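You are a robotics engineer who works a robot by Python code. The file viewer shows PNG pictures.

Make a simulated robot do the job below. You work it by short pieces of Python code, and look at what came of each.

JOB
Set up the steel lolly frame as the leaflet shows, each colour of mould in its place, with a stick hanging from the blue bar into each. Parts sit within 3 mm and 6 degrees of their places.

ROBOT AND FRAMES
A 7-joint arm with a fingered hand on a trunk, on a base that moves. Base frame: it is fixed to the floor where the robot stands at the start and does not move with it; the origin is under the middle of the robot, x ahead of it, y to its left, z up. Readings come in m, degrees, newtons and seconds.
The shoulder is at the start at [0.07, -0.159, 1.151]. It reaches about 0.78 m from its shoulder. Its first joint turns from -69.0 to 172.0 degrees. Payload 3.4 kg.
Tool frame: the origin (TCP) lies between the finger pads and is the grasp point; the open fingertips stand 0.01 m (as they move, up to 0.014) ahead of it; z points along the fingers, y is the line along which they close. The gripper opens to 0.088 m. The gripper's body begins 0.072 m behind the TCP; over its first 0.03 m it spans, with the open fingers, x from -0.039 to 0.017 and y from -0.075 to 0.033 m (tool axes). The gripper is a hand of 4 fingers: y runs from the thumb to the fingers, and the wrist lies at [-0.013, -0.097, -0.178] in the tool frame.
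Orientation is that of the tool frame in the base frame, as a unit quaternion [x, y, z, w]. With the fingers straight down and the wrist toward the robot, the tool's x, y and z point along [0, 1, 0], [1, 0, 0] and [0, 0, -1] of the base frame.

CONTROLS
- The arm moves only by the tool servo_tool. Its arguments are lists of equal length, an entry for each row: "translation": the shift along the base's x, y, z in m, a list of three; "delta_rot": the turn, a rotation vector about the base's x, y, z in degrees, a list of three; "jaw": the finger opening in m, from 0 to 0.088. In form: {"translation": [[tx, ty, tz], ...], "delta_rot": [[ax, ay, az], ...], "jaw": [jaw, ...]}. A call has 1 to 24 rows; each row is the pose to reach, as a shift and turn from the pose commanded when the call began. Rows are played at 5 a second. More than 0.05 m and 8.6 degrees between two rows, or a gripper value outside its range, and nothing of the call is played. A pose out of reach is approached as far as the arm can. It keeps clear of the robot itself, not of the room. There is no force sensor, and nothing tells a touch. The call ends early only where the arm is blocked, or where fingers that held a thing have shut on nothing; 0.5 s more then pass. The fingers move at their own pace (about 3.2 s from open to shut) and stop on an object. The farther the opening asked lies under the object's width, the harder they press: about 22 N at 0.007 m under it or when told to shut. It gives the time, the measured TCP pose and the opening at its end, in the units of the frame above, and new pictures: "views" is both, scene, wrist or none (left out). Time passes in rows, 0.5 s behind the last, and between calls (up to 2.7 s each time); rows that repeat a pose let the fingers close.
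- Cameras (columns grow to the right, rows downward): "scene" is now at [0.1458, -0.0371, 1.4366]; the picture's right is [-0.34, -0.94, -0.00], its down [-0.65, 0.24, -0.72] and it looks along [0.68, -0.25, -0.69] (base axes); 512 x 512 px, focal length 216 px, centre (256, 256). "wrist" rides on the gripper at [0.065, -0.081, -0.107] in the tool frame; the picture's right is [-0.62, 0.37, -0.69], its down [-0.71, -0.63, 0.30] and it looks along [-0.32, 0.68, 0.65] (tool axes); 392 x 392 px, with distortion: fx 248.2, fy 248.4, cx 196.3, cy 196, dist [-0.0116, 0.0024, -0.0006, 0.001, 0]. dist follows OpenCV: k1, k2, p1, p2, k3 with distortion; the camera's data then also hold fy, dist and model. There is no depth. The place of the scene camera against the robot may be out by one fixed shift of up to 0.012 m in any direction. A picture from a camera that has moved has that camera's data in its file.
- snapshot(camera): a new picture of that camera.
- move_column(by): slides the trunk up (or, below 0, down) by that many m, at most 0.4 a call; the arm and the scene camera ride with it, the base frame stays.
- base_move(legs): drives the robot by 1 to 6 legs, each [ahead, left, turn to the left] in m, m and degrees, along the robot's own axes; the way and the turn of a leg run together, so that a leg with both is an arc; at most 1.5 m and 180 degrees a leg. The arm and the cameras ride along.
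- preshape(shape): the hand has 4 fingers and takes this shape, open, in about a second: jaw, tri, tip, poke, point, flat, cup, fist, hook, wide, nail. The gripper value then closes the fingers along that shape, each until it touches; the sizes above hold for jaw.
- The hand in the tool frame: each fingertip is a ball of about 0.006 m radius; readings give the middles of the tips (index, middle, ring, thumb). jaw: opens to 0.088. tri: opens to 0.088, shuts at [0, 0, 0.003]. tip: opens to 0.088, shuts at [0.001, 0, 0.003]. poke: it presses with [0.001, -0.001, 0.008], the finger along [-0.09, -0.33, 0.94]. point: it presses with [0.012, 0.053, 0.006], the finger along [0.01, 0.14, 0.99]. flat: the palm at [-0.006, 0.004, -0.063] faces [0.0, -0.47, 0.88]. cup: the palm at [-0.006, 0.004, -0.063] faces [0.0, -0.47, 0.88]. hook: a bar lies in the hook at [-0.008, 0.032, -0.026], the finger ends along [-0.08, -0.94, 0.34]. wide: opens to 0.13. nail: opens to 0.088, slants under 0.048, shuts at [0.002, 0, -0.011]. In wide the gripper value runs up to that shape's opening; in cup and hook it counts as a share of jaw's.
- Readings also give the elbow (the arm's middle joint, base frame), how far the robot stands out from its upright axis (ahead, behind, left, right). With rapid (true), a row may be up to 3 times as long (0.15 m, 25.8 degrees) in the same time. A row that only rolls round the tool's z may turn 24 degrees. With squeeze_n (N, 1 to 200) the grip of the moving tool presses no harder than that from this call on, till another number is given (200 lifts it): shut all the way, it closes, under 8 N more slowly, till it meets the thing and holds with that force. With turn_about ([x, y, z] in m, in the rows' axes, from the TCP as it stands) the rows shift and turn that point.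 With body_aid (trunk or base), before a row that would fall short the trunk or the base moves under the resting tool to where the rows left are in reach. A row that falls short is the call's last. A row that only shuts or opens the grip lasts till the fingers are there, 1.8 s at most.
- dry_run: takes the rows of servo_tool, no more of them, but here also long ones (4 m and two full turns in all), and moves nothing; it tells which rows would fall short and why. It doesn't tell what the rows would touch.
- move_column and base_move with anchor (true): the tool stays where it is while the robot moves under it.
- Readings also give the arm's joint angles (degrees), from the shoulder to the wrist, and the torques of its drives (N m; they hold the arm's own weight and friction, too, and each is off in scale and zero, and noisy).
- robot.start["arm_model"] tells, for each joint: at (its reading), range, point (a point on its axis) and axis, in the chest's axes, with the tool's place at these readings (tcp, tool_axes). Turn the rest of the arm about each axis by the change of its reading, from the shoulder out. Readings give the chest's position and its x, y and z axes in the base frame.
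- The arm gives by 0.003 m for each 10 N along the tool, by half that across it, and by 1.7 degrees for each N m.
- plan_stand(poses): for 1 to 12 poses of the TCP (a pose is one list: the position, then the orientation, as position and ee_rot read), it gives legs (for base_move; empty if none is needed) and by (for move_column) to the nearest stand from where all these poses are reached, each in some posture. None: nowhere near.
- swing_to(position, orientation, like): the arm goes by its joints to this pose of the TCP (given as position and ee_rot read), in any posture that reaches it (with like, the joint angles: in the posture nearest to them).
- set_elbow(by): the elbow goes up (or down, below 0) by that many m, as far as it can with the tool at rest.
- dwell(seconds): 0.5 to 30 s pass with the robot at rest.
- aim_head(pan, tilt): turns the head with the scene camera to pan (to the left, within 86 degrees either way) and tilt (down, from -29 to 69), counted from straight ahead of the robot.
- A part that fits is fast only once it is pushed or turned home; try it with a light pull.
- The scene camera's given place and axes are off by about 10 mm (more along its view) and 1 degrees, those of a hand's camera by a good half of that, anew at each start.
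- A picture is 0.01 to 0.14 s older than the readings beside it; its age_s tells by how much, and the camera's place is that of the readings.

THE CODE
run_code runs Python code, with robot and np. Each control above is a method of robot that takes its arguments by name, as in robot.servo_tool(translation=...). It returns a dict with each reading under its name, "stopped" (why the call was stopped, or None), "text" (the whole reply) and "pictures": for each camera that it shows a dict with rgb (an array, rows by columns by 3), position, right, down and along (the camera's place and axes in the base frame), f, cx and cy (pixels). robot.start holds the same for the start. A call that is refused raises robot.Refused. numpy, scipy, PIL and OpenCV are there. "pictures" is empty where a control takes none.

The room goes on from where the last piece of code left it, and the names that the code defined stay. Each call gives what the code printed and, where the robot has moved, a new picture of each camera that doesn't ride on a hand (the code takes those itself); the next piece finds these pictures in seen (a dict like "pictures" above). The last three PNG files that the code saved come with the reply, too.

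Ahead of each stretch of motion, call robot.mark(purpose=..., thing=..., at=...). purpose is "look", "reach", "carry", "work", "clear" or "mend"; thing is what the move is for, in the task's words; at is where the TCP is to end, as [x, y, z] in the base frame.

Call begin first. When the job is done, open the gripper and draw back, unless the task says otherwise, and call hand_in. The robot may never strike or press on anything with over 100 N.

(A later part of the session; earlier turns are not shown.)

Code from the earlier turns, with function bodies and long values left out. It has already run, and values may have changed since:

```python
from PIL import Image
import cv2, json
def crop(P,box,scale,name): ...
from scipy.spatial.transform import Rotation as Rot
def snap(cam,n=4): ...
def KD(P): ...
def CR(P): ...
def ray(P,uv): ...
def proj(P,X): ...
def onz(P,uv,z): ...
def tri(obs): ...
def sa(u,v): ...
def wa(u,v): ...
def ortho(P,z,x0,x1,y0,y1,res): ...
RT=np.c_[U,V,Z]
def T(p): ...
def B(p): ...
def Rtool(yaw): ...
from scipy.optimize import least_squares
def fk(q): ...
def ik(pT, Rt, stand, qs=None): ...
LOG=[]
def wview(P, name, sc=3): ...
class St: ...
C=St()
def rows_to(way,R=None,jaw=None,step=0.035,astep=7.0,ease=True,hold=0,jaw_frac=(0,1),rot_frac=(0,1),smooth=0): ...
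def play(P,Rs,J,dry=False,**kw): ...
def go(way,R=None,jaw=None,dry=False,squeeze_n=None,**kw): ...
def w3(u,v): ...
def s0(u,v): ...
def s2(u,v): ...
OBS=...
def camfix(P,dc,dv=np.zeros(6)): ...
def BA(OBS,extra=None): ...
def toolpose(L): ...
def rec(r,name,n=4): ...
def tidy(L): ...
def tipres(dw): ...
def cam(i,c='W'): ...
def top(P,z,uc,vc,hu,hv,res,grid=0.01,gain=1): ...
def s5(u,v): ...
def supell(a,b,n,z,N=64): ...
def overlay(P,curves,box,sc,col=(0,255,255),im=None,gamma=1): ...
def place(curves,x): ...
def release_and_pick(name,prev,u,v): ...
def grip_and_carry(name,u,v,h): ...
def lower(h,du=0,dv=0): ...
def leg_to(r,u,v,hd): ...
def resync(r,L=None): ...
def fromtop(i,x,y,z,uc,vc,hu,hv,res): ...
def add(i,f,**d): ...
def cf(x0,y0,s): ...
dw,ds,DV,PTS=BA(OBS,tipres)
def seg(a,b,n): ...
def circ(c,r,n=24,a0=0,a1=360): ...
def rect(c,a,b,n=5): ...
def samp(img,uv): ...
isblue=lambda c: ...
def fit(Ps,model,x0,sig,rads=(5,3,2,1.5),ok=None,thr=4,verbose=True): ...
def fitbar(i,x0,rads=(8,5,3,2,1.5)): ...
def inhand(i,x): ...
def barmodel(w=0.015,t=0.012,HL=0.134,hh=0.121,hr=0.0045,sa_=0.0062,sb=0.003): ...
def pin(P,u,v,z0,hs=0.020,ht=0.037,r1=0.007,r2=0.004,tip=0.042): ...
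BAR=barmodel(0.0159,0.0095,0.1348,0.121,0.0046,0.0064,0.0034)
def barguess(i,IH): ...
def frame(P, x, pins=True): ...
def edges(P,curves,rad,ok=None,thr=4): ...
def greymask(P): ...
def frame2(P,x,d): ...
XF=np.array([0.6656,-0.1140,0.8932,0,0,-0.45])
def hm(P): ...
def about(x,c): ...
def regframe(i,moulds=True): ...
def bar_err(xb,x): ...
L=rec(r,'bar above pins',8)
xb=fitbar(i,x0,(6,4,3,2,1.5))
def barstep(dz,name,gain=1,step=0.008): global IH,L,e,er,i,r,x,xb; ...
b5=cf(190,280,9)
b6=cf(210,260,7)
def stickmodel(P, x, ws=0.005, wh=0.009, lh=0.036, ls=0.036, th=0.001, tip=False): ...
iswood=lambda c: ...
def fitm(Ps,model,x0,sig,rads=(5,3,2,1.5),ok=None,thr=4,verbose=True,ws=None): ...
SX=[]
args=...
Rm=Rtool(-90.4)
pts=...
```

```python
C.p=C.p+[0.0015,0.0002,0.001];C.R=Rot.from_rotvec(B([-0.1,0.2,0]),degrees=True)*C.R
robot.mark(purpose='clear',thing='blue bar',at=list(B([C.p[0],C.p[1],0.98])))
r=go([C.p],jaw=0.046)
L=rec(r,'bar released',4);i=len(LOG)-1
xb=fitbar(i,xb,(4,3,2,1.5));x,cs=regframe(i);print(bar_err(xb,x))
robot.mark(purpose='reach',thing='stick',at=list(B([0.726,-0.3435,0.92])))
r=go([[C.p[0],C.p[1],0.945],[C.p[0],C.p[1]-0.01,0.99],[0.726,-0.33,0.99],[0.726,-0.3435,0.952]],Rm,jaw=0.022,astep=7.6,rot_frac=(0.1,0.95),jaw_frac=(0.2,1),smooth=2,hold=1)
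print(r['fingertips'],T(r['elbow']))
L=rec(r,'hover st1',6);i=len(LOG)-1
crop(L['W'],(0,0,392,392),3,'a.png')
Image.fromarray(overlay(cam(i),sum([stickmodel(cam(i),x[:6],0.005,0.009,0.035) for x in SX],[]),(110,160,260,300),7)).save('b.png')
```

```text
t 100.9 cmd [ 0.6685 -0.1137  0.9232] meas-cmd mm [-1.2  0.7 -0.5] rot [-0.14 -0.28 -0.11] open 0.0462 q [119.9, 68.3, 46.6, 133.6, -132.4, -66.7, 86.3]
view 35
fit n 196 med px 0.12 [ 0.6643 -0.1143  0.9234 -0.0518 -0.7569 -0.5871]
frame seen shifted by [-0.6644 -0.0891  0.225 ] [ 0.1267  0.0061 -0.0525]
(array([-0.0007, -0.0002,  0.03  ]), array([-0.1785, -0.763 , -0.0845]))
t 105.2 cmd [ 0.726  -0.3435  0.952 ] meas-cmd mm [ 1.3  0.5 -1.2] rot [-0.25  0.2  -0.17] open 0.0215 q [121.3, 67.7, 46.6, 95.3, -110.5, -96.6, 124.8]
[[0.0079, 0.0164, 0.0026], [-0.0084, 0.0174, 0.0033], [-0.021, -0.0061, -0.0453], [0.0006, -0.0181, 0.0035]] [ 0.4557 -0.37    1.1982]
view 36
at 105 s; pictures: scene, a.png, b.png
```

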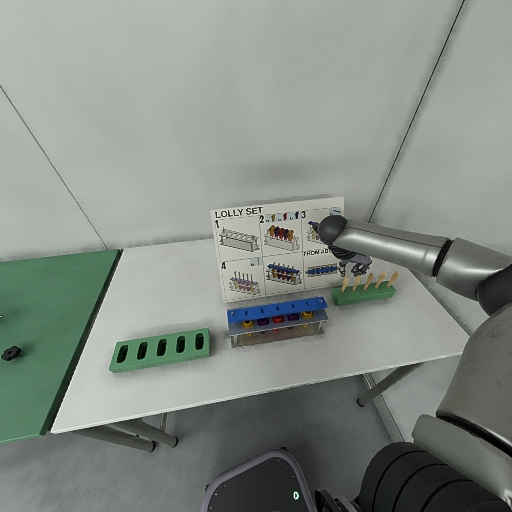

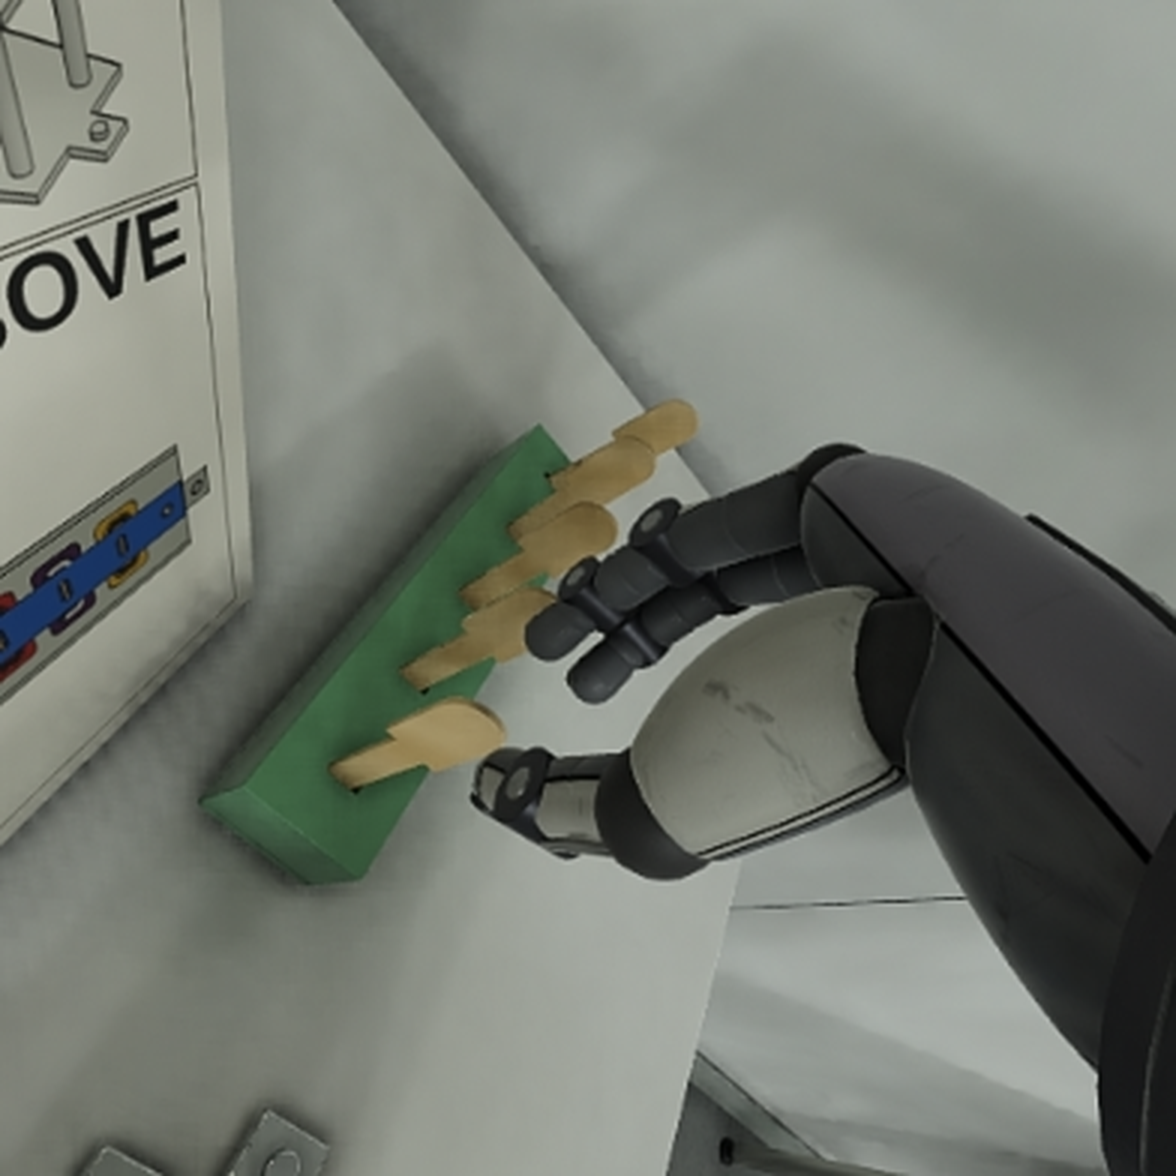

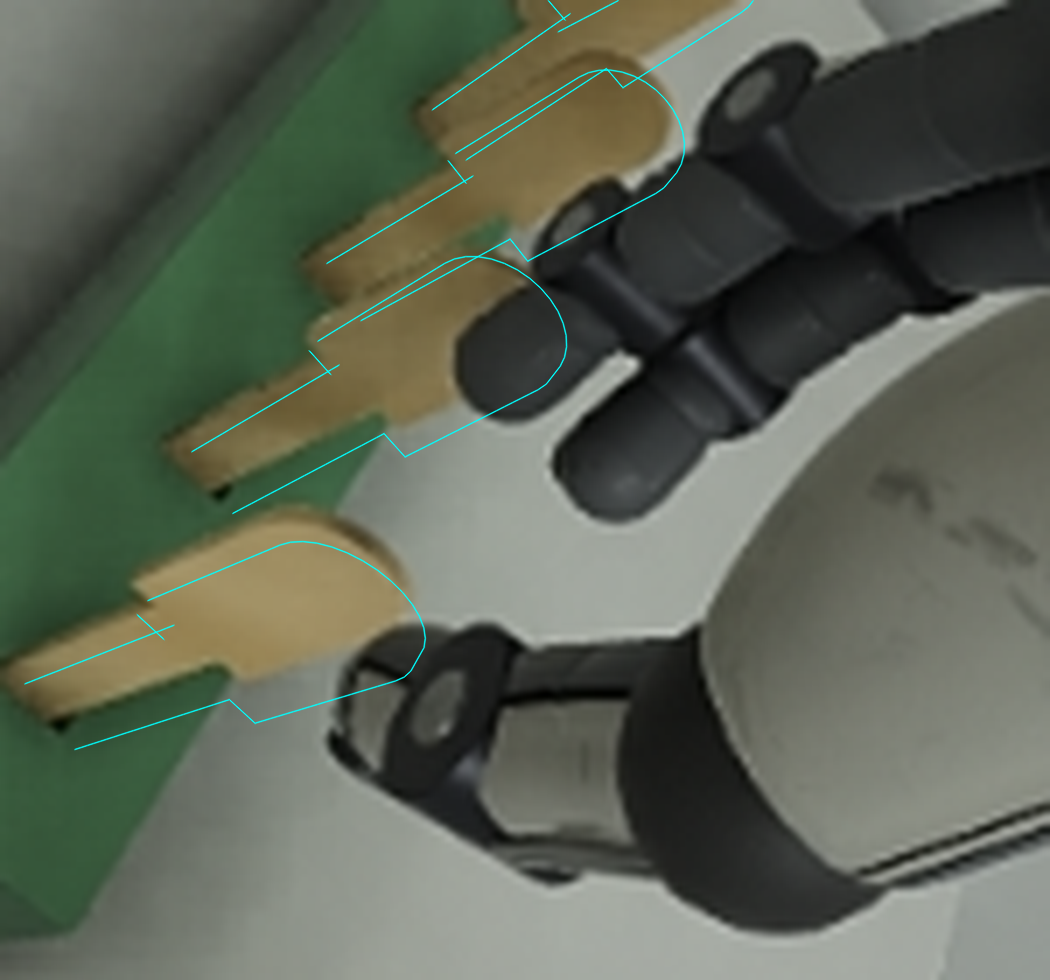

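```python
b36=cf(110,160,7)
add(36,b36,sh1=(186,630),sh2=(352,382),d1=(62,724),d2=(220,493)); add(36,w3,d5=(548,476),rFL=(249,787),rFR=(541,425),rNL=(358,877))
add(6,b6,sh1=(587,210),sh2=(715,362),d1=(336,272),d2=(470,413),d5=(802,707),rNL=(243,298),rFL=(408,172))
add(5,b5,sh2=(480,305),d1=(95,208),d2=(257,359),d5=(686,678),rFR=(755,636))
add(2,w3,rFL=(752,947)) if False else None
dw_old=dw.copy()
dw,ds,DV,PTS=BA(OBS,tipres); print(tipres(dw))
for k in ('sh1','sh2','d1','d2','d5','rFL','rFR','rNL','ftNL','ftNR','s3'): print(k,PTS[k],[(j,(proj(cam(j,c),B(PTS[k]))[0]-uv).round(1)) for (j,c),uv in OBS[k].items()])
for k in ((5,'W'),(6,'W'),(36,'W'),(25,'W')): v=DV[k];print(k,T(v[:3])*1000,np.degrees(v[3:]))
print(T(LOG[36]['tp']),LOG[36]['p1'],LOG[36]['p2'],C.p)
```

```text
cost 164.28266360486396 344 dw [ 3.0916  2.4039 -6.1242] [-0.246   0.432   0.5798] ds [-5.2393 -0.2272 11.1279] [-0.4299 -0.1768  0.2602]
[-0.1795  0.4628 -0.1191  0.621   0.9367  0.459   0.7788 -0.8054 -1.1199  0.17    0.8658 -1.9974]
sh1 [ 0.7273 -0.3444  0.8958] [(36, array([ 0., -0.])), (6, array([-0., -0.]))]
sh2 [ 0.7268 -0.3837  0.8958] [(36, array([-0.2,  0.1])), (6, array([0. , 0.2])), (5, array([ 0.2, -0. ]))]
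d1 [ 0.7192 -0.3444  0.8558] [(36, array([-0.3,  0.1])), (6, array([0.2, 0.3])), (5, array([-0., -0.]))]
d2 [ 0.7188 -0.3842  0.8558] [(36, array([ 0., -0.])), (6, array([0. , 0.2])), (5, array([-0. , -0.3]))]
d5 [ 0.7275 -0.5027  0.8565] [(36, array([-0.1, -0. ])), (6, array([0.1, 0.1])), (5, array([-0.1, -0. ]))]
rFL [ 0.7484 -0.3205  0.8762] [(36, array([ 0.9, -0.2])), (6, array([ -0.9, -23.7]))]
rFR [ 0.7436 -0.5227  0.8558] [(36, array([-0.1,  0. ])), (5, array([0.1, 0. ]))]
rNL [ 0.7038 -0.3261  0.8549] [(36, array([-0.2,  0.1])), (6, array([0.2, 0.2]))]
ftNL [0.6274 0.0216 0.8921] [(0, array([-0. ,  0.3])), (1, array([ 0. , -0.1])), (2, array([ 0.2, -0.1])), (3, array([0.3, 0. ])), (7, array([-0.3,  0. ])), (23, array([-0. , -0.2])), (22, array([-0. ,  0.1]))]
ftNR [ 0.6261 -0.25    0.8923] [(2, array([-0.3,  0.2])), (2, array([-0.4, -0.1])), (5, array([ 0.2, -0.1])), (6, array([-0.2,  0. ])), (10, array([0.2, 0. ]))]
s3 [0.9433 0.186  0.8286] [(23, array([-0.1, -0.1])), (24, array([-0.1,  0. ])), (25, array([-0. , -0.1]))]
(5, 'W') [-0.0556  0.2891  0.2223] [ 0.0127  0.0082 -0.0092]
(6, 'W') [ 0.4253 -0.1093  0.186 ] [-0.0622 -0.0083  0.0011]
(36, 'W') [-0.2963 -0.3597 -0.4404] [ 0.0208 -0.0128 -0.0005]
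(25, 'W') [ 0.4058  0.1696 -0.2909] [ 0.012  -0.0034  0.0509]
[ 0.7269 -0.3428  0.9506] [ 0.7273 -0.343   0.9508] [ 0.7265 -0.3425  0.9505] [ 0.726  -0.3435  0.952 ]
at 105 s; pictures: none, as the robot has not moved
```

```python
OBS.pop('rFL');dw,ds,DV,PTS=BA(OBS,tipres)
SX2=[]
for k in range(5):
    x0=np.r_[0.727 if k<4 else 0.7205,-0.3443-0.04*k,0.896,0,3 if k<4 else -3,0,0.005,0.009,0.035]
    x=fitm([hm(cam(j)) for j in ((36,) if k in(0,1,4) else ())+(2,5,6)],lambda P,x:stickmodel(P,x[:6],*x[6:]),x0,[0.001,0.001,0.0005]+[1,2,1]+[0.0002,0.0002,0.001],(2,1.5),iswood);SX2.append(x)
def stpt(x,h): return x[:3]+Rot.from_rotvec(x[3:6],degrees=True).apply([0,0,h])
g=stpt(SX2[0],0.021);print(g)
bias=T(LOG[36]['tp']+DV[(36,'W')][:3])-C.p;print(bias)
tgt=g+[0,-0.0015,0.003]-bias
r=go([[tgt[0],tgt[1],0.942],tgt],step=0.014,hold=1)
L=rec(r,'around st1',6);i=len(LOG)-1
x=fitm([hm(cam(i))],lambda P,x:stickmodel(P,x,*SX2[0][6:]),SX2[0][:6],[0.002,0.002,0.0003,0.3,0.3,0.5],(3,2,1.5),iswood);print(stpt(x,0.021)-T(L['tp']))
Image.fromarray(overlay(cam(i),stickmodel(cam(i),x,*SX2[0][6:]),(110,160,260,300),7)).save('b.png')
```

```text
cost 43.91256300923706 340 dw [ 3.0652  2.4407 -6.5173] [-0.241   0.4375  0.601 ] ds [-5.1838 -0.0932 10.732 ] [-0.424  -0.1822  0.2806]
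fit n [91, 93, 10, 71] med px 0.20 [ 0.7268 -0.3445  0.8957 -0.3987  2.5606  4.1634  0.0046  0.0085  0.0352]
fit n [75, 95, 94, 65] med px 0.23 [ 0.7268 -0.3846  0.8955 -0.1158  3.0945 -2.9167  0.0048  0.0086  0.0349]
fit n [95, 95, 66] med px 0.16 [ 0.7258 -0.4237  0.896   0.0537  2.5775 -0.5433  0.0049  0.0085  0.0352]
fit n [96, 95, 61] med px 0.29 [ 0.7255 -0.4633  0.8959 -0.0126  2.874  -0.7555  0.0049  0.0082  0.0357]
fit n [80, 96, 96, 50] med px 0.17 [ 0.7204 -0.5041  0.8954  0.9539 -2.0359 -5.5774  0.0048  0.0086  0.0345]
[ 0.7277 -0.3443  0.9167]
[ 0.0008  0.0006 -0.0014]
t 106.3 cmd [ 0.727  -0.3464  0.9211] meas-cmd mm [0.6 0.2 0.6] rot [-0.25  0.2  -0.17] open 0.0215 q [116.0, 67.3, 47.3, 93.8, -112.0, -92.9, 126.5]
view 37
fit n [62] med px 0.31 [ 0.7252 -0.3454  0.8958  0.0431  2.8159  3.8184]
[-0.0016  0.     -0.0038]
at 106 s; pictures: scene, b.png
```

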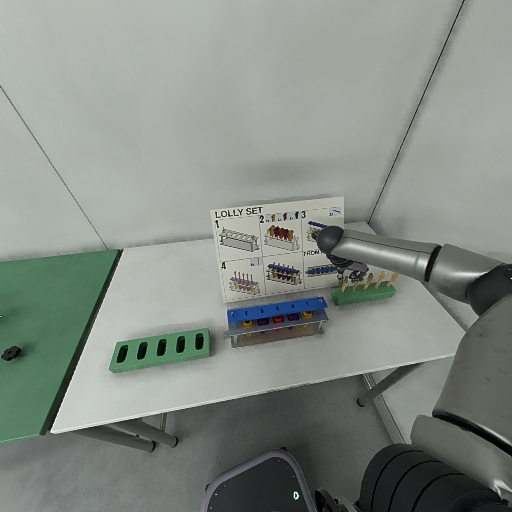

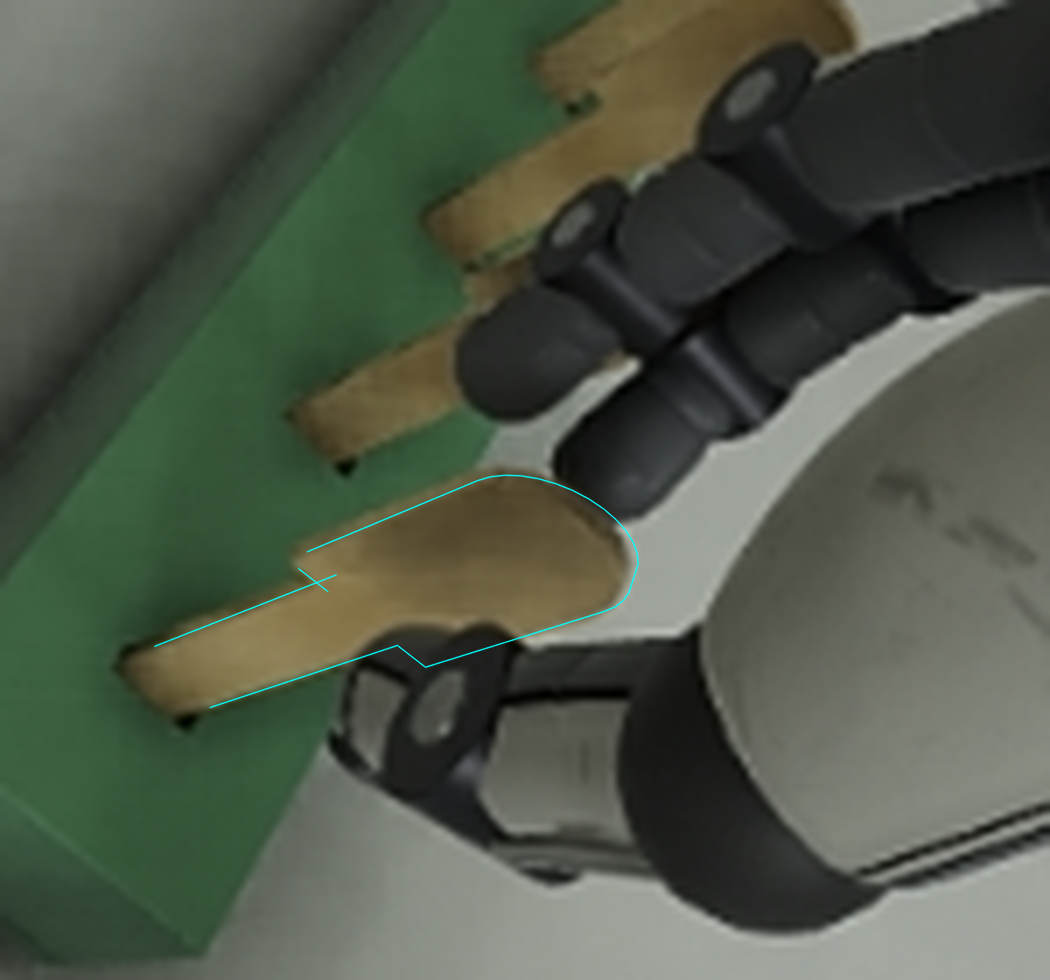

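```python
P=cam(37)
for k,uv in(('d1',(187,722)),('d2',(345,467))): print(k,(T(onz(P,b36(*uv),PTS[k][2]))-PTS[k])*1000)
a=T(onz(P,b36(292,562),0.8957));print(a, T(onz(cam(36),b36(133,583),0.8957)),T(onz(cam(36),b36(240,682),0.8957)),T(LOG[37]['tp']))
def side(P,v,uc,zc,hu,hz,res):
    us=uc+hu-res*np.arange(int(round(2*hu/res))); zs=zc+hz-res*np.arange(int(round(2*hz/res)))
    Zg,Ug=np.meshgrid(zs,us,indexing='ij'); uv=proj(P,B(np.c_[Ug.ravel(),np.full(Ug.size,v),Zg.ravel()])).astype(np.float32)
    im=cv2.remap(P['rgb'],uv[:,0].reshape(Ug.shape),uv[:,1].reshape(Ug.shape),cv2.INTER_CUBIC)
    for z in np.arange(np.ceil((zc-hz)/.005),(zc+hz)/.005)*.005:
        y=int(round((zc+hz-z)/res)); cv2.putText(im,'%d'%round(z*1000),(0,y+4),0,0.35,(0,0,255),1)
        for u in np.arange(np.ceil((uc-hu)/.005),(uc+hu)/.005)*.005:
            x=int(round((uc+hu-u)/res)); cv2.drawMarker(im,(x,y),(0,255,255),cv2.MARKER_CROSS,5); cv2.putText(im,'%d'%round(u*1000),(x-12,10),0,0.35,(0,0,255),1)
    return im
Image.fromarray(np.hstack([side(cam(j),-0.3444,0.727,0.892,0.018,0.046,0.0001) for j in (6,36,37)])).save('a.png')
```

```text
d1 [-0.7555  0.6036  0.    ]
d2 [-0.458   0.4847  0.    ]
[ 0.7346 -0.3437  0.8957] [ 0.7353 -0.3443  0.8957] [ 0.7186 -0.3439  0.8957] [ 0.7279 -0.3454  0.9207]
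at 106 s; pictures: a.png
```

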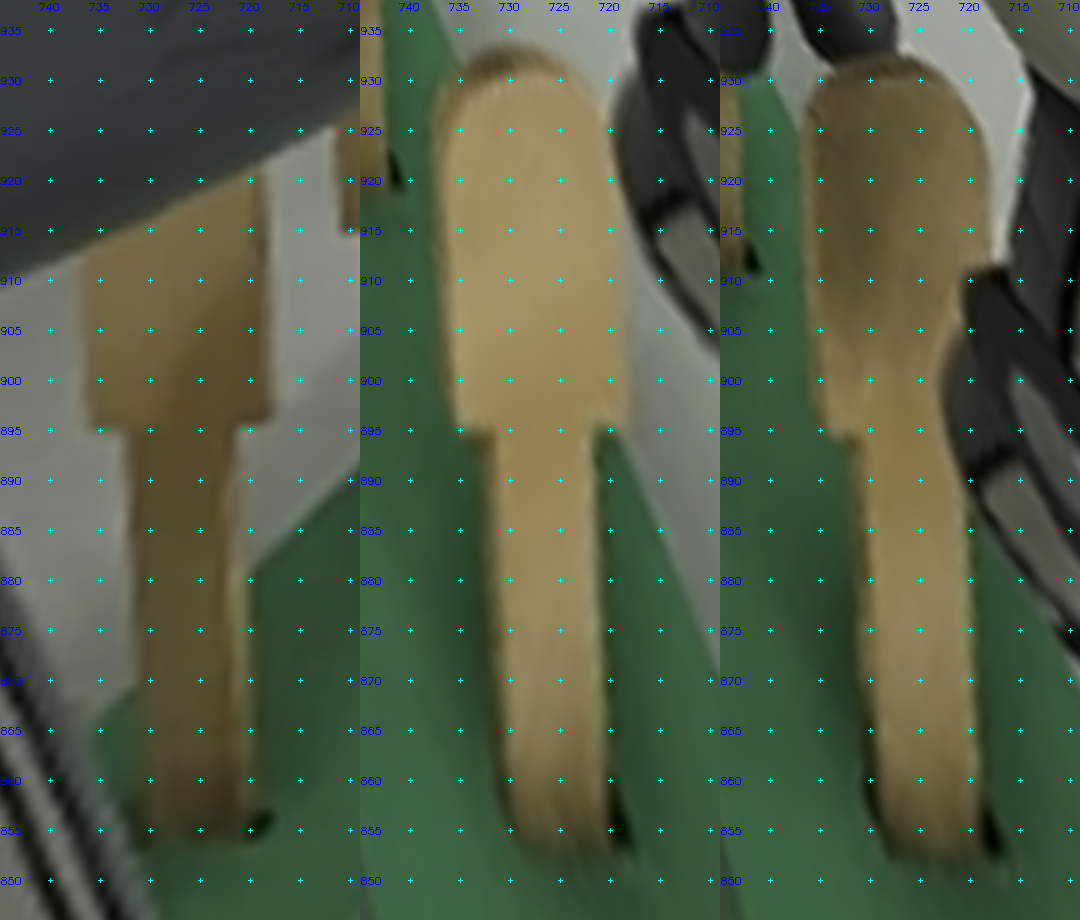

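```python
r=go([C.p+[-0.0005,0,0]],jaw=0.0,squeeze_n=8); print(r['fingertips'])
L=rec(r,'grip st1',6);i=len(LOG)-1
crop(L['W'],(110,160,260,300),7,'b.png')
```

```text
t 107.8 cmd [ 0.7265 -0.3464  0.9211] meas-cmd mm [1.1 0.2 0.6] rot [-0.25  0.2  -0.17] open 0.0 q [116.0, 67.3, 47.3, 93.8, -112.0, -92.9, 126.5]
[[0.0083, 0.0032, 0.0029], [-0.0074, 0.0051, 0.0028], [-0.0216, -0.0058, -0.0478], [0.0003, -0.0069, 0.0023]]
view 38
at 108 s; pictures: scene, b.png
```

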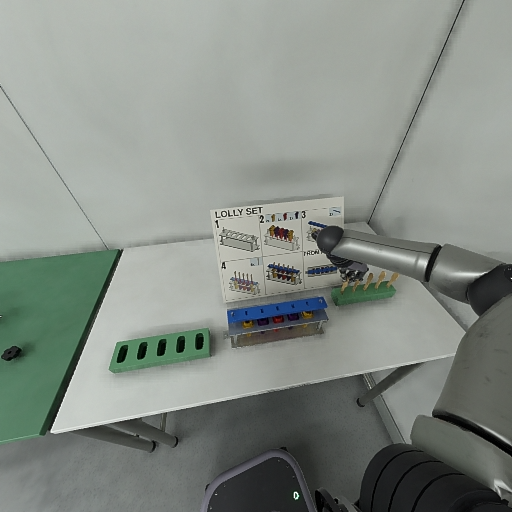

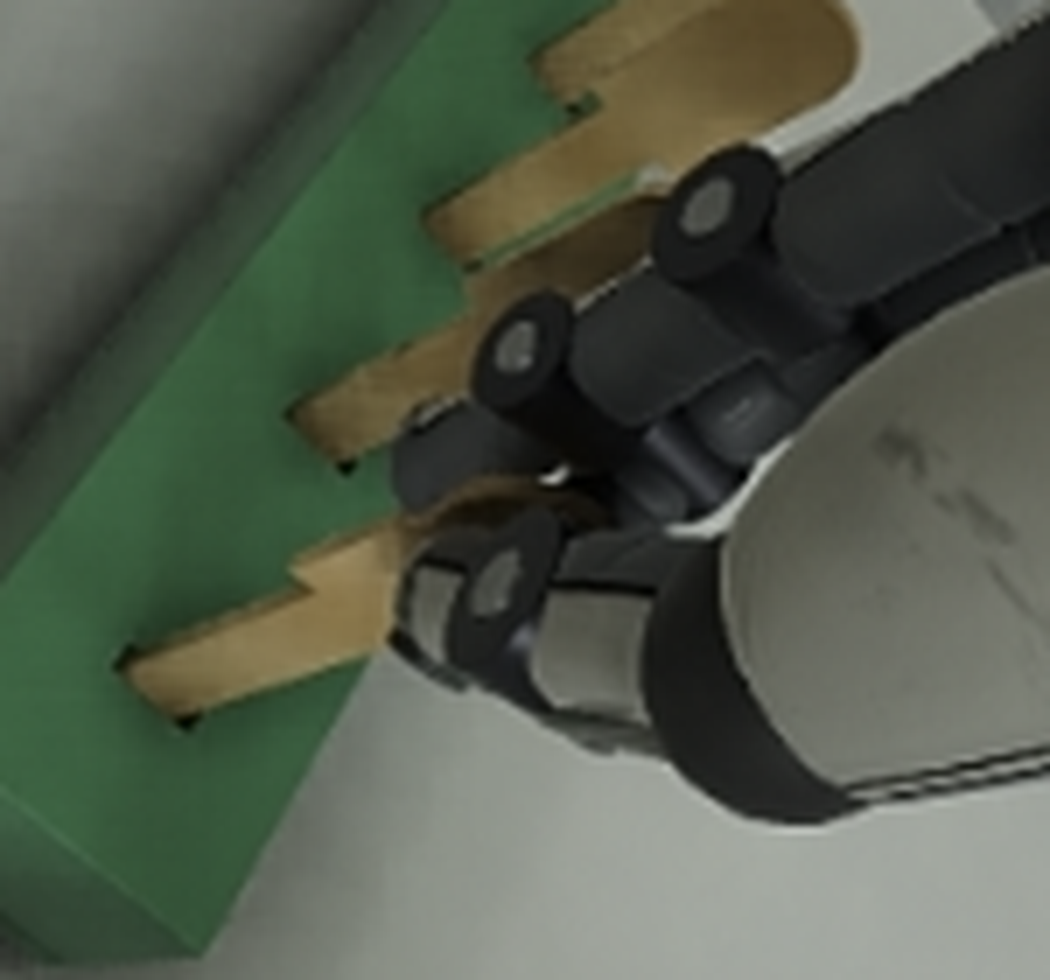

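```python
SLOT={k+1:place([np.array([[0,(2-k)*0.042,0.030]])],XF)[0][0]+[-0.0002,-0.0002,0] for k in range(5)};print(SLOT)
robot.mark(purpose='carry',thing='stick',at=list(B(SLOT[5]+[0,0,0.025])))
p=C.p.copy()
r=go([p+[0.0015,0,0.04],p+[0.0015,0,0.11]],step=0.02,hold=1); print(r['fingertips'])
L=rec(r,'st1 up',6);i=len(LOG)-1
crop(L['W'],(70,180,230,310),7,'b.png');crop(L['S'],(310,200,410,310),8,'a.png')
```

```text
{1: array([ 0.6661, -0.0302,  0.9232]), 2: array([ 0.6657, -0.0722,  0.9232]), 3: array([ 0.6654, -0.1142,  0.9232]), 4: array([ 0.6651, -0.1562,  0.9232]), 5: array([ 0.6647, -0.1982,  0.9232])}
t 110.1 cmd [ 0.728  -0.3464  1.0311] meas-cmd mm [ 0.1 -0.5  0.5] rot [-0.24  0.09 -0.06] open 0.0 q [128.5, 68.1, 52.1, 93.4, -109.3, -106.4, 116.9]
[[0.0083, 0.0032, 0.0029], [-0.0074, 0.0051, 0.0028], [-0.0216, -0.0034, -0.0551], [0.0003, -0.0069, 0.0023]]
view 39
at 110 s; pictures: scene, b.png, a.png
```

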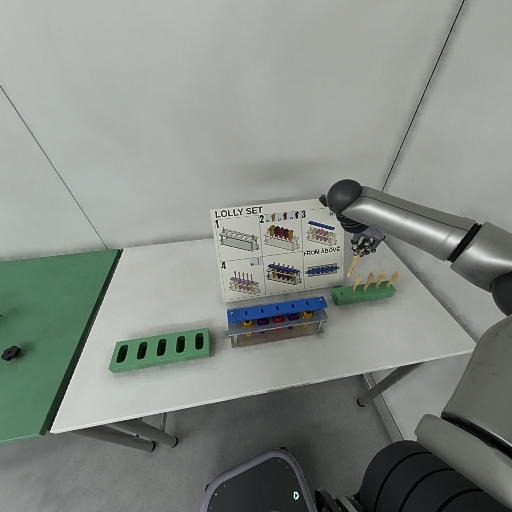

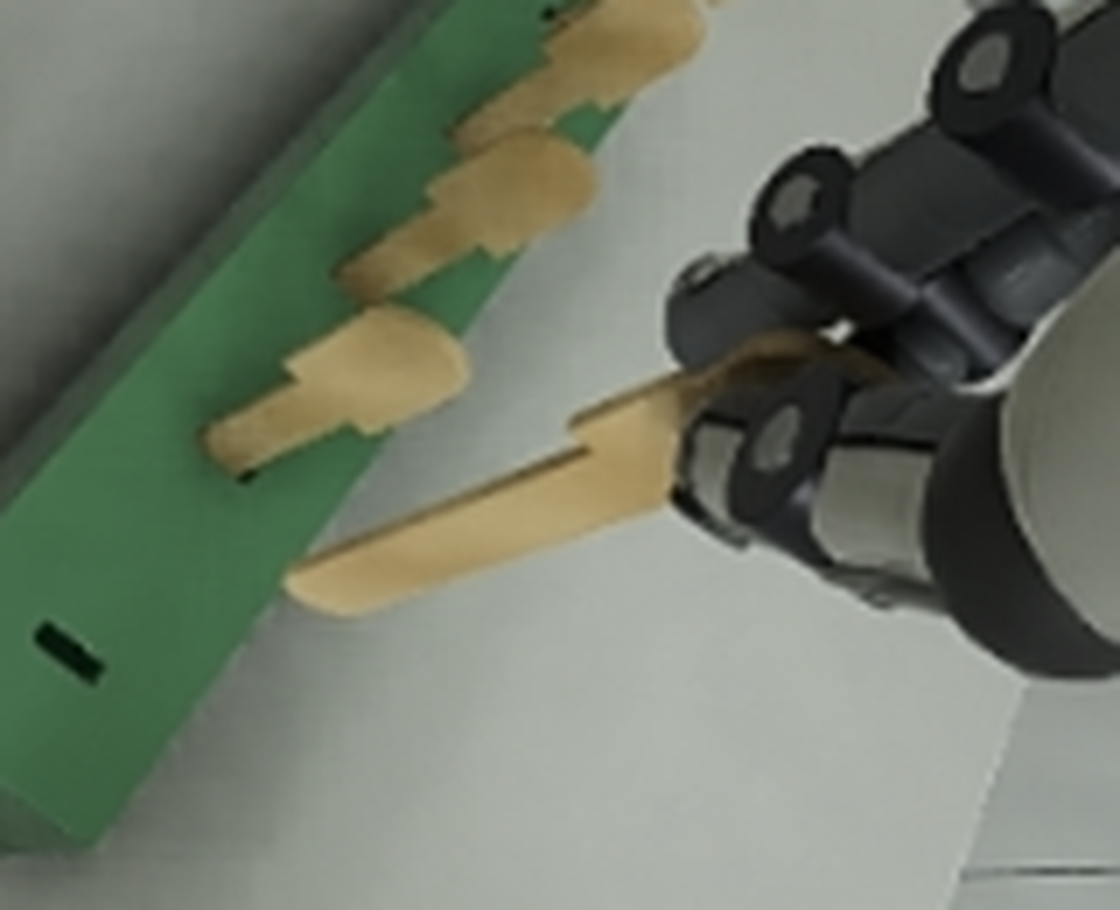

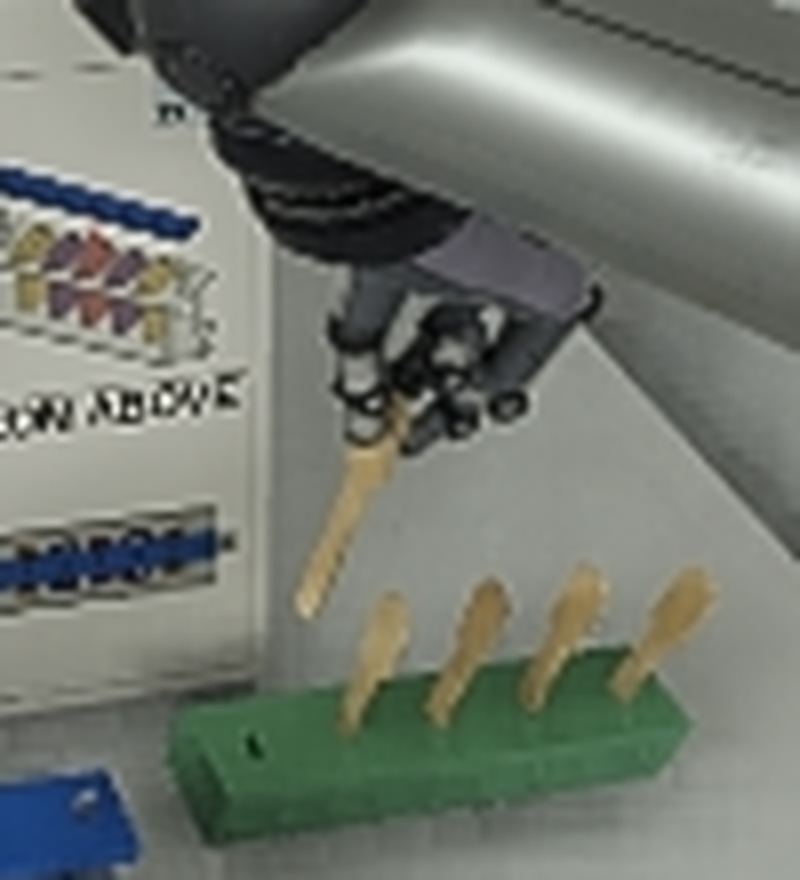

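```python
for L_ in LOG: tidy(L_)
b39=cf(70,180,7); s39=cf(310,200,8)
add(39,b39,sh2=(324,399),d2=(248,476),slot1=(69,653),rNL=(93,848))
OBS['slot1'][(39,'S')]=s39(255,746);OBS['rNL'][(39,'S')]=s39(222,785);OBS['rFR'][(39,'S')]=s39(629,645)
OBS['rFR'].pop((39,'S'))
add(37,b36,d1=(187,722),d2=(345,467));add(38,b36,d1=(187,722),d2=(345,467))
dw,ds,DV,PTS=BA(OBS,tipres);print(PTS['slot1'],PTS['sh1'],PTS['sh2'])
def tcp(i): return T(LOG[i]['tp']+DV.get((i,'W'),np.zeros(6))[:3])
print(tcp(37),tcp(38),tcp(39),LOG[38]['cp'],LOG[39]['cp'])
Image.fromarray(np.hstack([side(cam(j,c),tcp(j)[1]+0.0025,tcp(j)[0],tcp(j)[2]-0.045,0.018,0.06,0.00012) for j,c in ((38,'W'),(39,'W'),(38,'S'),(39,'S'))])).save('a.png')
```

```text
cost 49.59580835946164 384 dw [ 3.1062  2.3456 -6.8029] [-0.2634  0.4184  0.6244] ds [-5.2371  0.8616 10.1053] [-0.4131 -0.1695  0.329 ]
[ 0.7226 -0.3467  0.8503] [ 0.7266 -0.3443  0.8957] [ 0.7263 -0.384   0.8955]
[ 0.728  -0.3457  0.9208] [ 0.728  -0.3457  0.9208] [ 0.7288 -0.3457  1.0306] [ 0.7265 -0.3464  0.9211] [ 0.728  -0.3464  1.0311]
at 110 s; pictures: a.png
```

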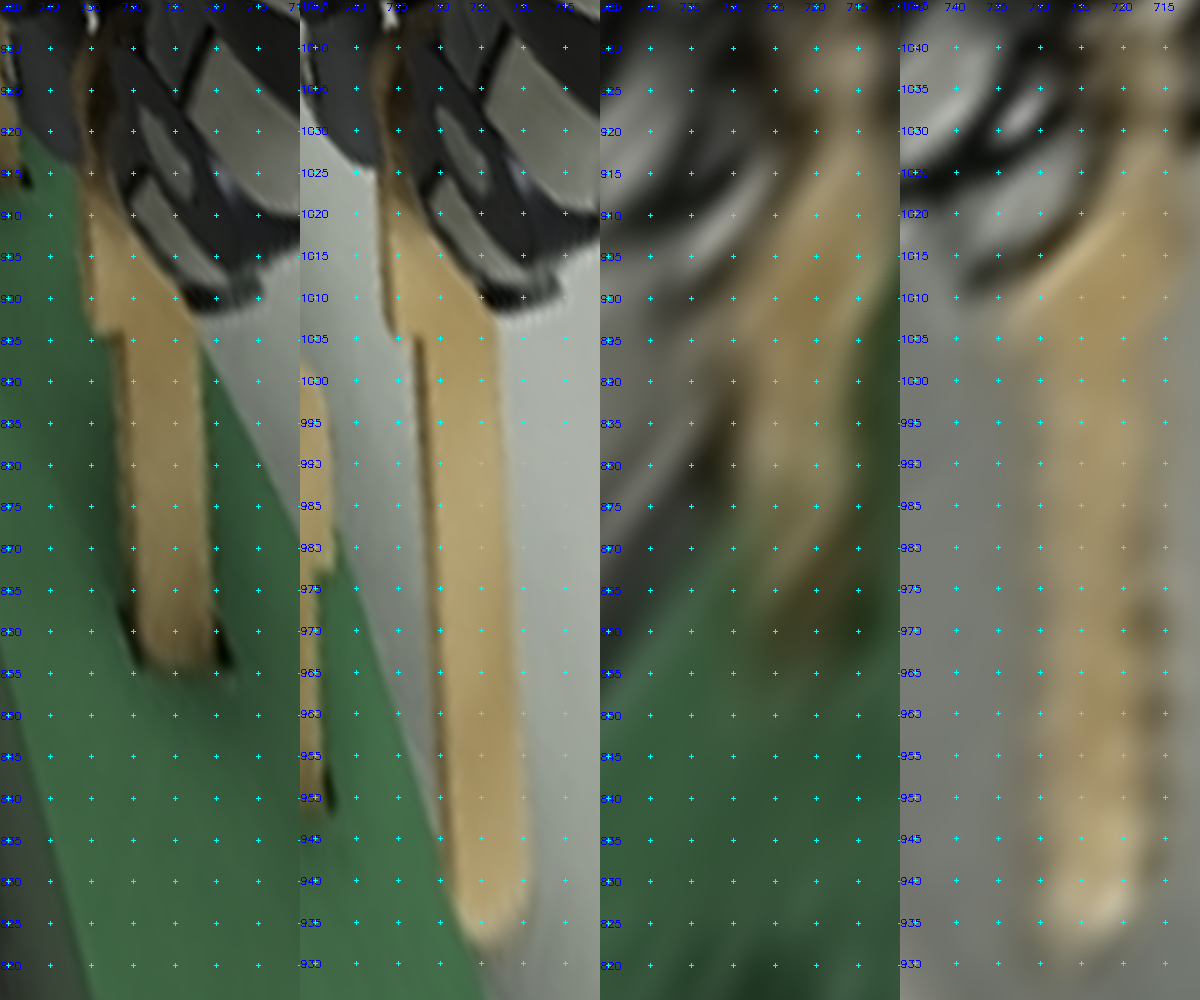

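```python
for k in('slot1','rNL'): OBS[k].pop((39,'S'))
OBS.pop('slot1');dw,ds,DV,PTS=BA(OBS,tipres)
LS=0.0728
RTr=Rot.from_matrix(RT)
def toolT(i): return RTr.inv()*Rot.from_rotvec(DV.get((i,'W'),np.zeros(6))[3:])*LOG[i]['tR']   # tool -> table
def st_in(i,x): R=toolT(i); return R.inv().apply(x[:3]-tcp(i)),R.inv()*Rot.from_rotvec(x[3:6],degrees=True)
def st_guess(i,H): tidy(LOG[i]);R=toolT(i); return np.r_[tcp(i)+R.apply(H[0]),(R*H[1]).as_rotvec(degrees=True)]
def tool_for(H,sh,yaw=-0.45):
    R=Rot.from_euler('z',yaw,degrees=True)*H[1].inv(); return sh-R.apply(H[0]),RTr*R
WS,WH,THK=0.0048,0.0086,0.0011
def held(P,x,ls=None):
    ls=ls or LS
    t=np.linspace(0.5,np.pi,14)
    cs=[seg([WS,THK,-ls+WS],[WS,THK,-0.002],40),seg([-WS,THK,-ls+WS],[-WS,THK,-0.002],40),np.c_[WS*np.cos(t),THK+0*t,-ls+WS-WS*np.sin(t)],seg([WS,-THK,-ls+WS],[WS,-THK,-0.006],40),seg([WH,-THK,0],[WH,-THK,0.014],10),seg([WS,THK,0],[WH,THK,0],5)]
    return place(cs,x)
x39=np.r_[tcp(39)+[-0.0013,0.0014,-0.0253],0,3.3,3.5]
H=st_in(39,x39)
Image.fromarray(overlay(cam(39),held(None,x39),(100,220,180,280),12)).save('c.png')
bias=np.array([0.001,0.0006,-0.0005])
p,R=tool_for(H,SLOT[5]+[0,0,LS+0.006]);p=p-bias;print(p)
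args=rows_to([[0.722,-0.335,1.048],[p[0]+0.004,p[1]-0.004,1.048],p],R,step=0.03,smooth=2,hold=1)
d=play(*args,dry=True);print(d['text'])
def show_ins(i,k,H):
    global xb
    xb=fit([hm(cam(i))],lambda x:place(BAR2,x),np.r_[SLOT[3],0,0,-0.45],[0.0015,0.0015,0.0007,0.15,0.15,0.3],(5,3,2,1.5),isblue)
    sl=place([np.array([[0,(3-k)*0.042,0]])],xb)[0][0]; xs=st_guess(i,H); print('slot',sl,'tip-slot',(stpt(xs,-LS)-sl)*1000,xs[3:])
    vert=[seg(sl,sl+[0,0,0.02],2)]
    a=overlay(cam(i),held(None,xs)+place(BAR2,xb),(90,220,180,290),8);b=overlay(cam(i),vert,(90,220,180,290),8)
    Image.fromarray(np.hstack([a,b])).save('a.png')
    Ps=cam(i,'S'); xsb=fit([Ps],lambda x:place(BAR[:4],x),np.r_[SLOT[3],0,0,-0.45],[0.004,0.004,0.001,0.1,0.1,0.3],(3,2,1.5),isblue)
    off=xsb[:3]-xb[:3]; c=proj(Ps,B(sl+[0,0,0.02]))[0].astype(int);box=(c[0]-25,c[1]-25,c[0]+25,c[1]+20)
    Image.fromarray(np.hstack([overlay(Ps,[q+off for q in held(None,xs)[:3]]+place(BAR,xsb),box,13),overlay(Ps,[],box,13)])).save('b.png')
    return sl,xs
w_=0.0159;BAR2=[seg([-w_,-0.1348,0],[-w_,0.1348,0],90),seg([w_,-0.1348,-0.0095],[w_,0.1348,-0.0095],90),BAR[3]]+BAR[7:]
if d['text'].startswith('every row'):
    r=play(*args);print(r['fingertips']);L=rec(r,'over slot5',8);i=len(LOG)-1
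    sl,xs=show_ins(i,5,H)
```

```text
cost 47.06127352317804 372 dw [ 3.1208  2.3357 -6.7619] [-0.2686  0.4152  0.62  ] ds [-5.3098 -0.1149 10.4955] [-0.4341 -0.1728  0.3026]
[ 0.6635 -0.2002  1.0278]
every row is in reach
fingertips at the last pose, as now bent (base frame): [[0.612, -0.343, 1.025], [0.598, -0.34, 1.024], [0.584, -0.326, 1.081], [0.608, -0.331, 1.026]]
t 112.1 cmd [ 0.6635 -0.2002  1.0278] meas-cmd mm [0.9 0.5 0.6] rot [-0.2   0.27  0.24] open 0.0 q [144.8, 46.7, 33.1, 114.7, -82.3, -99.1, 152.0]
[[0.0083, 0.0032, 0.0029], [-0.0077, 0.0047, 0.0028], [-0.0203, -0.0031, -0.0548], [-0.0001, -0.0073, 0.0032]]
view 40
fit n 138 med px 0.09 [ 0.6651 -0.1146  0.9245  0.0531 -0.1859 -0.423 ]
slot [ 0.6645 -0.1986  0.9244] tip-slot [ 0.0765 -0.1843  5.8277] [-0.2079  0.2598 -0.1712]
fit n 140 med px 0.14 [ 0.6636 -0.1143  0.924   0.0088 -0.0145 -0.5054]
at 112 s; pictures: scene, c.png, a.png, b.png
```

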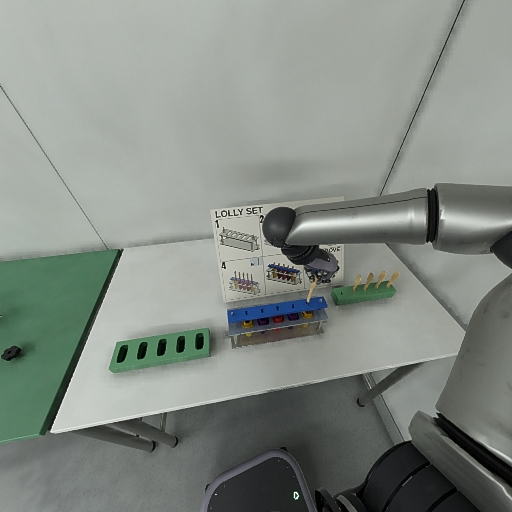

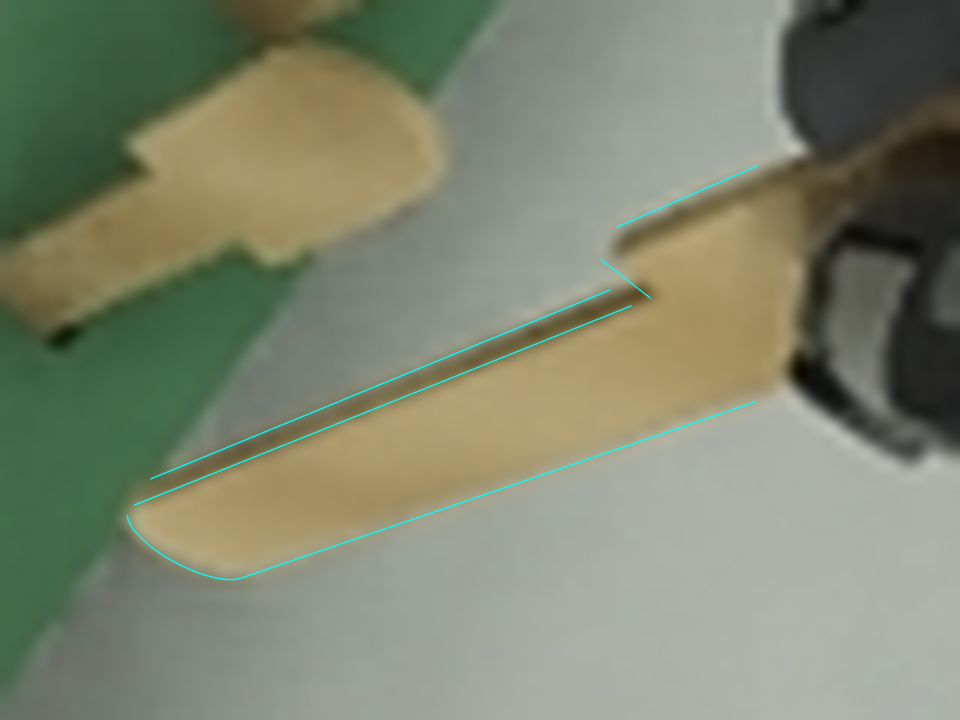

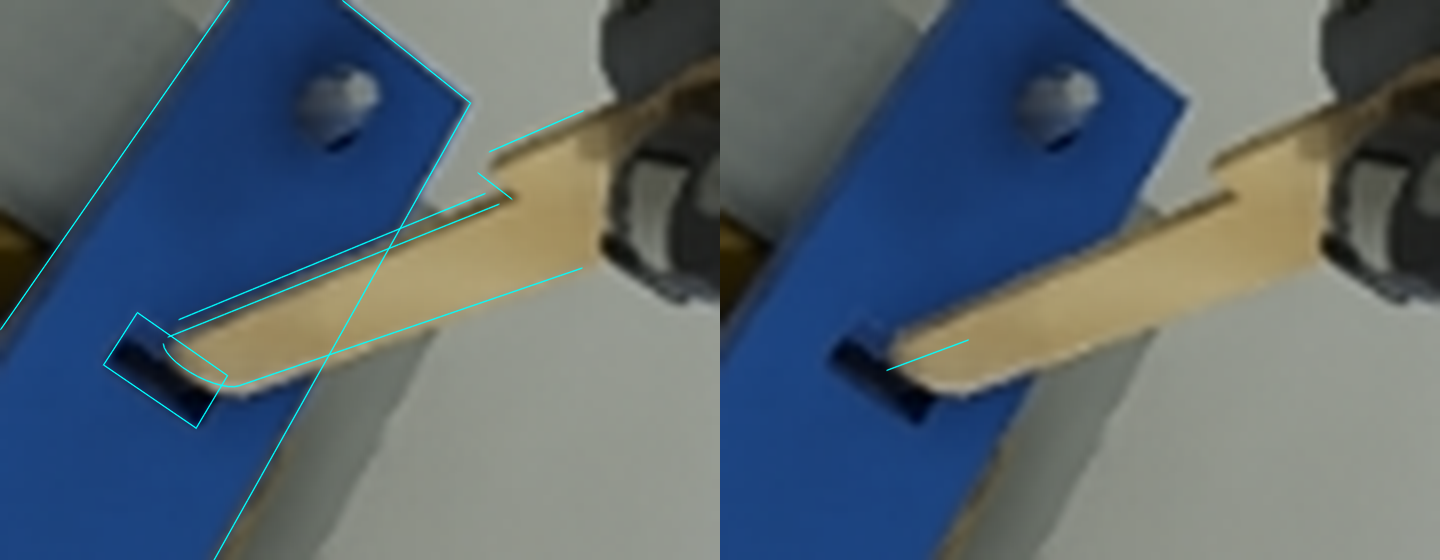

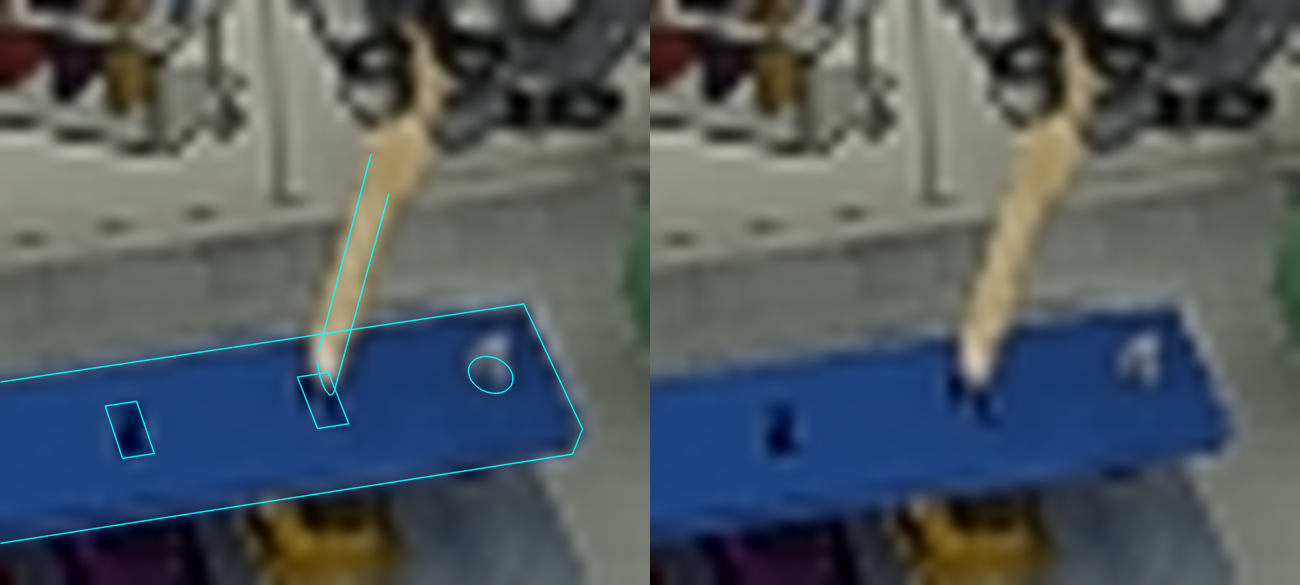

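```python
WS,WH,THK=0.00475,0.008,0.001
def heldS(x):
    return place([seg([WS,THK,-LS+0.012],[WS,THK,-0.006],16),seg([-WS,-THK,-LS+0.022],[-WS,-THK,-0.004],16)],x)
def fit_held(i,H,off=None,rads=(2,1.2,0.8,0.8),sig=(0.0005,0.0005,0.0003,1.5,1.5,1.5)):
    x0=st_guess(i,H);Ps=[cam(i)];ws=[1]
    if off is not None:
        Q=cam(i,'S');Q['position']=Q['position']-B(off);Q['isS']=1;Ps.append(Q);ws.append(0.8)
    m=lambda P,x:heldS(x) if 'isS' in P else held(P,x)
    m1=lambda P,x:heldS(x) if 'isS' in P else held(P,x)[1:3]
    x1=fitm(Ps,m1,x0,np.array(sig)*[.5,.5,.5,1,1,.3],rads[:-2],iswood,ws=ws,verbose=False)
    x=fitm(Ps,m,x1,sig,rads[-2:],iswood,ws=ws)
    return x
def measure(i,k,H,rads=(3,2,1.2,0.8,0.8)):
    xb=fit([hm(cam(i))],lambda x:place(BAR2,x),np.r_[SLOT[3],0,0,-0.45],[0.0015,0.0015,0.0007,0.15,0.15,0.3],(5,3,2,1.5),isblue)
    Ps=cam(i,'S'); xsb=fit([Ps],lambda x:place(BAR[:4],x),np.r_[SLOT[3][:2],xb[2],0,0,-0.45],[0.004,0.004,0.00005,0.1,0.1,0.3],(3,2,1.5),isblue,verbose=False)
    off=xsb[:3]-xb[:3];sl=place([np.array([[0,(3-k)*0.042,0]])],xb)[0][0]
    xw=fit_held(i,H,None,rads);print('wrist only tip-slot',(stpt(xw,-LS)-sl)*1000,xw[3:])
    xs=fit_held(i,H,off,rads);print('both       tip-slot',(stpt(xs,-LS)-sl)*1000,xs[3:],'off',off*1000)
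    box=(90,220,180,290)
    Image.fromarray(np.hstack([overlay(cam(i),held(None,xs)+place(BAR2,xb),box,8),overlay(cam(i),[],box,8)])).save('a.png')
    c=proj(Ps,B(sl+[0,0,0.03]))[0].astype(int);box=(c[0]-25,c[1]-22,c[0]+25,c[1]+20)
    Image.fromarray(np.hstack([overlay(Ps,[q+off for q in heldS(xs)+held(None,xs)[2:3]]+place(BAR,xsb),box,12),overlay(Ps,[],box,12)])).save('b.png')
    return sl,xs,xw
sl,xs,xw=measure(40,5,H)
```

```text
fit n 138 med px 0.09 [ 0.6651 -0.1146  0.9245  0.0531 -0.1859 -0.423 ]
fit n [97] med px 0.09 [ 0.6649 -0.1983  1.003   0.8655  0.6935 -1.0812]
wrist only tip-slot [-0.4654  1.4478  5.8602] [ 0.8655  0.6935 -1.0812]
fit n [85, 26] med px 0.11 [ 0.6655 -0.1976  1.0031  0.7138  0.7717 -0.7208]
both       tip-slot [-0.0378  1.9764  5.8881] [ 0.7138  0.7717 -0.7208] off [-1.7752  0.4048 -0.0006]
at 112 s; pictures: a.png, b.png
```

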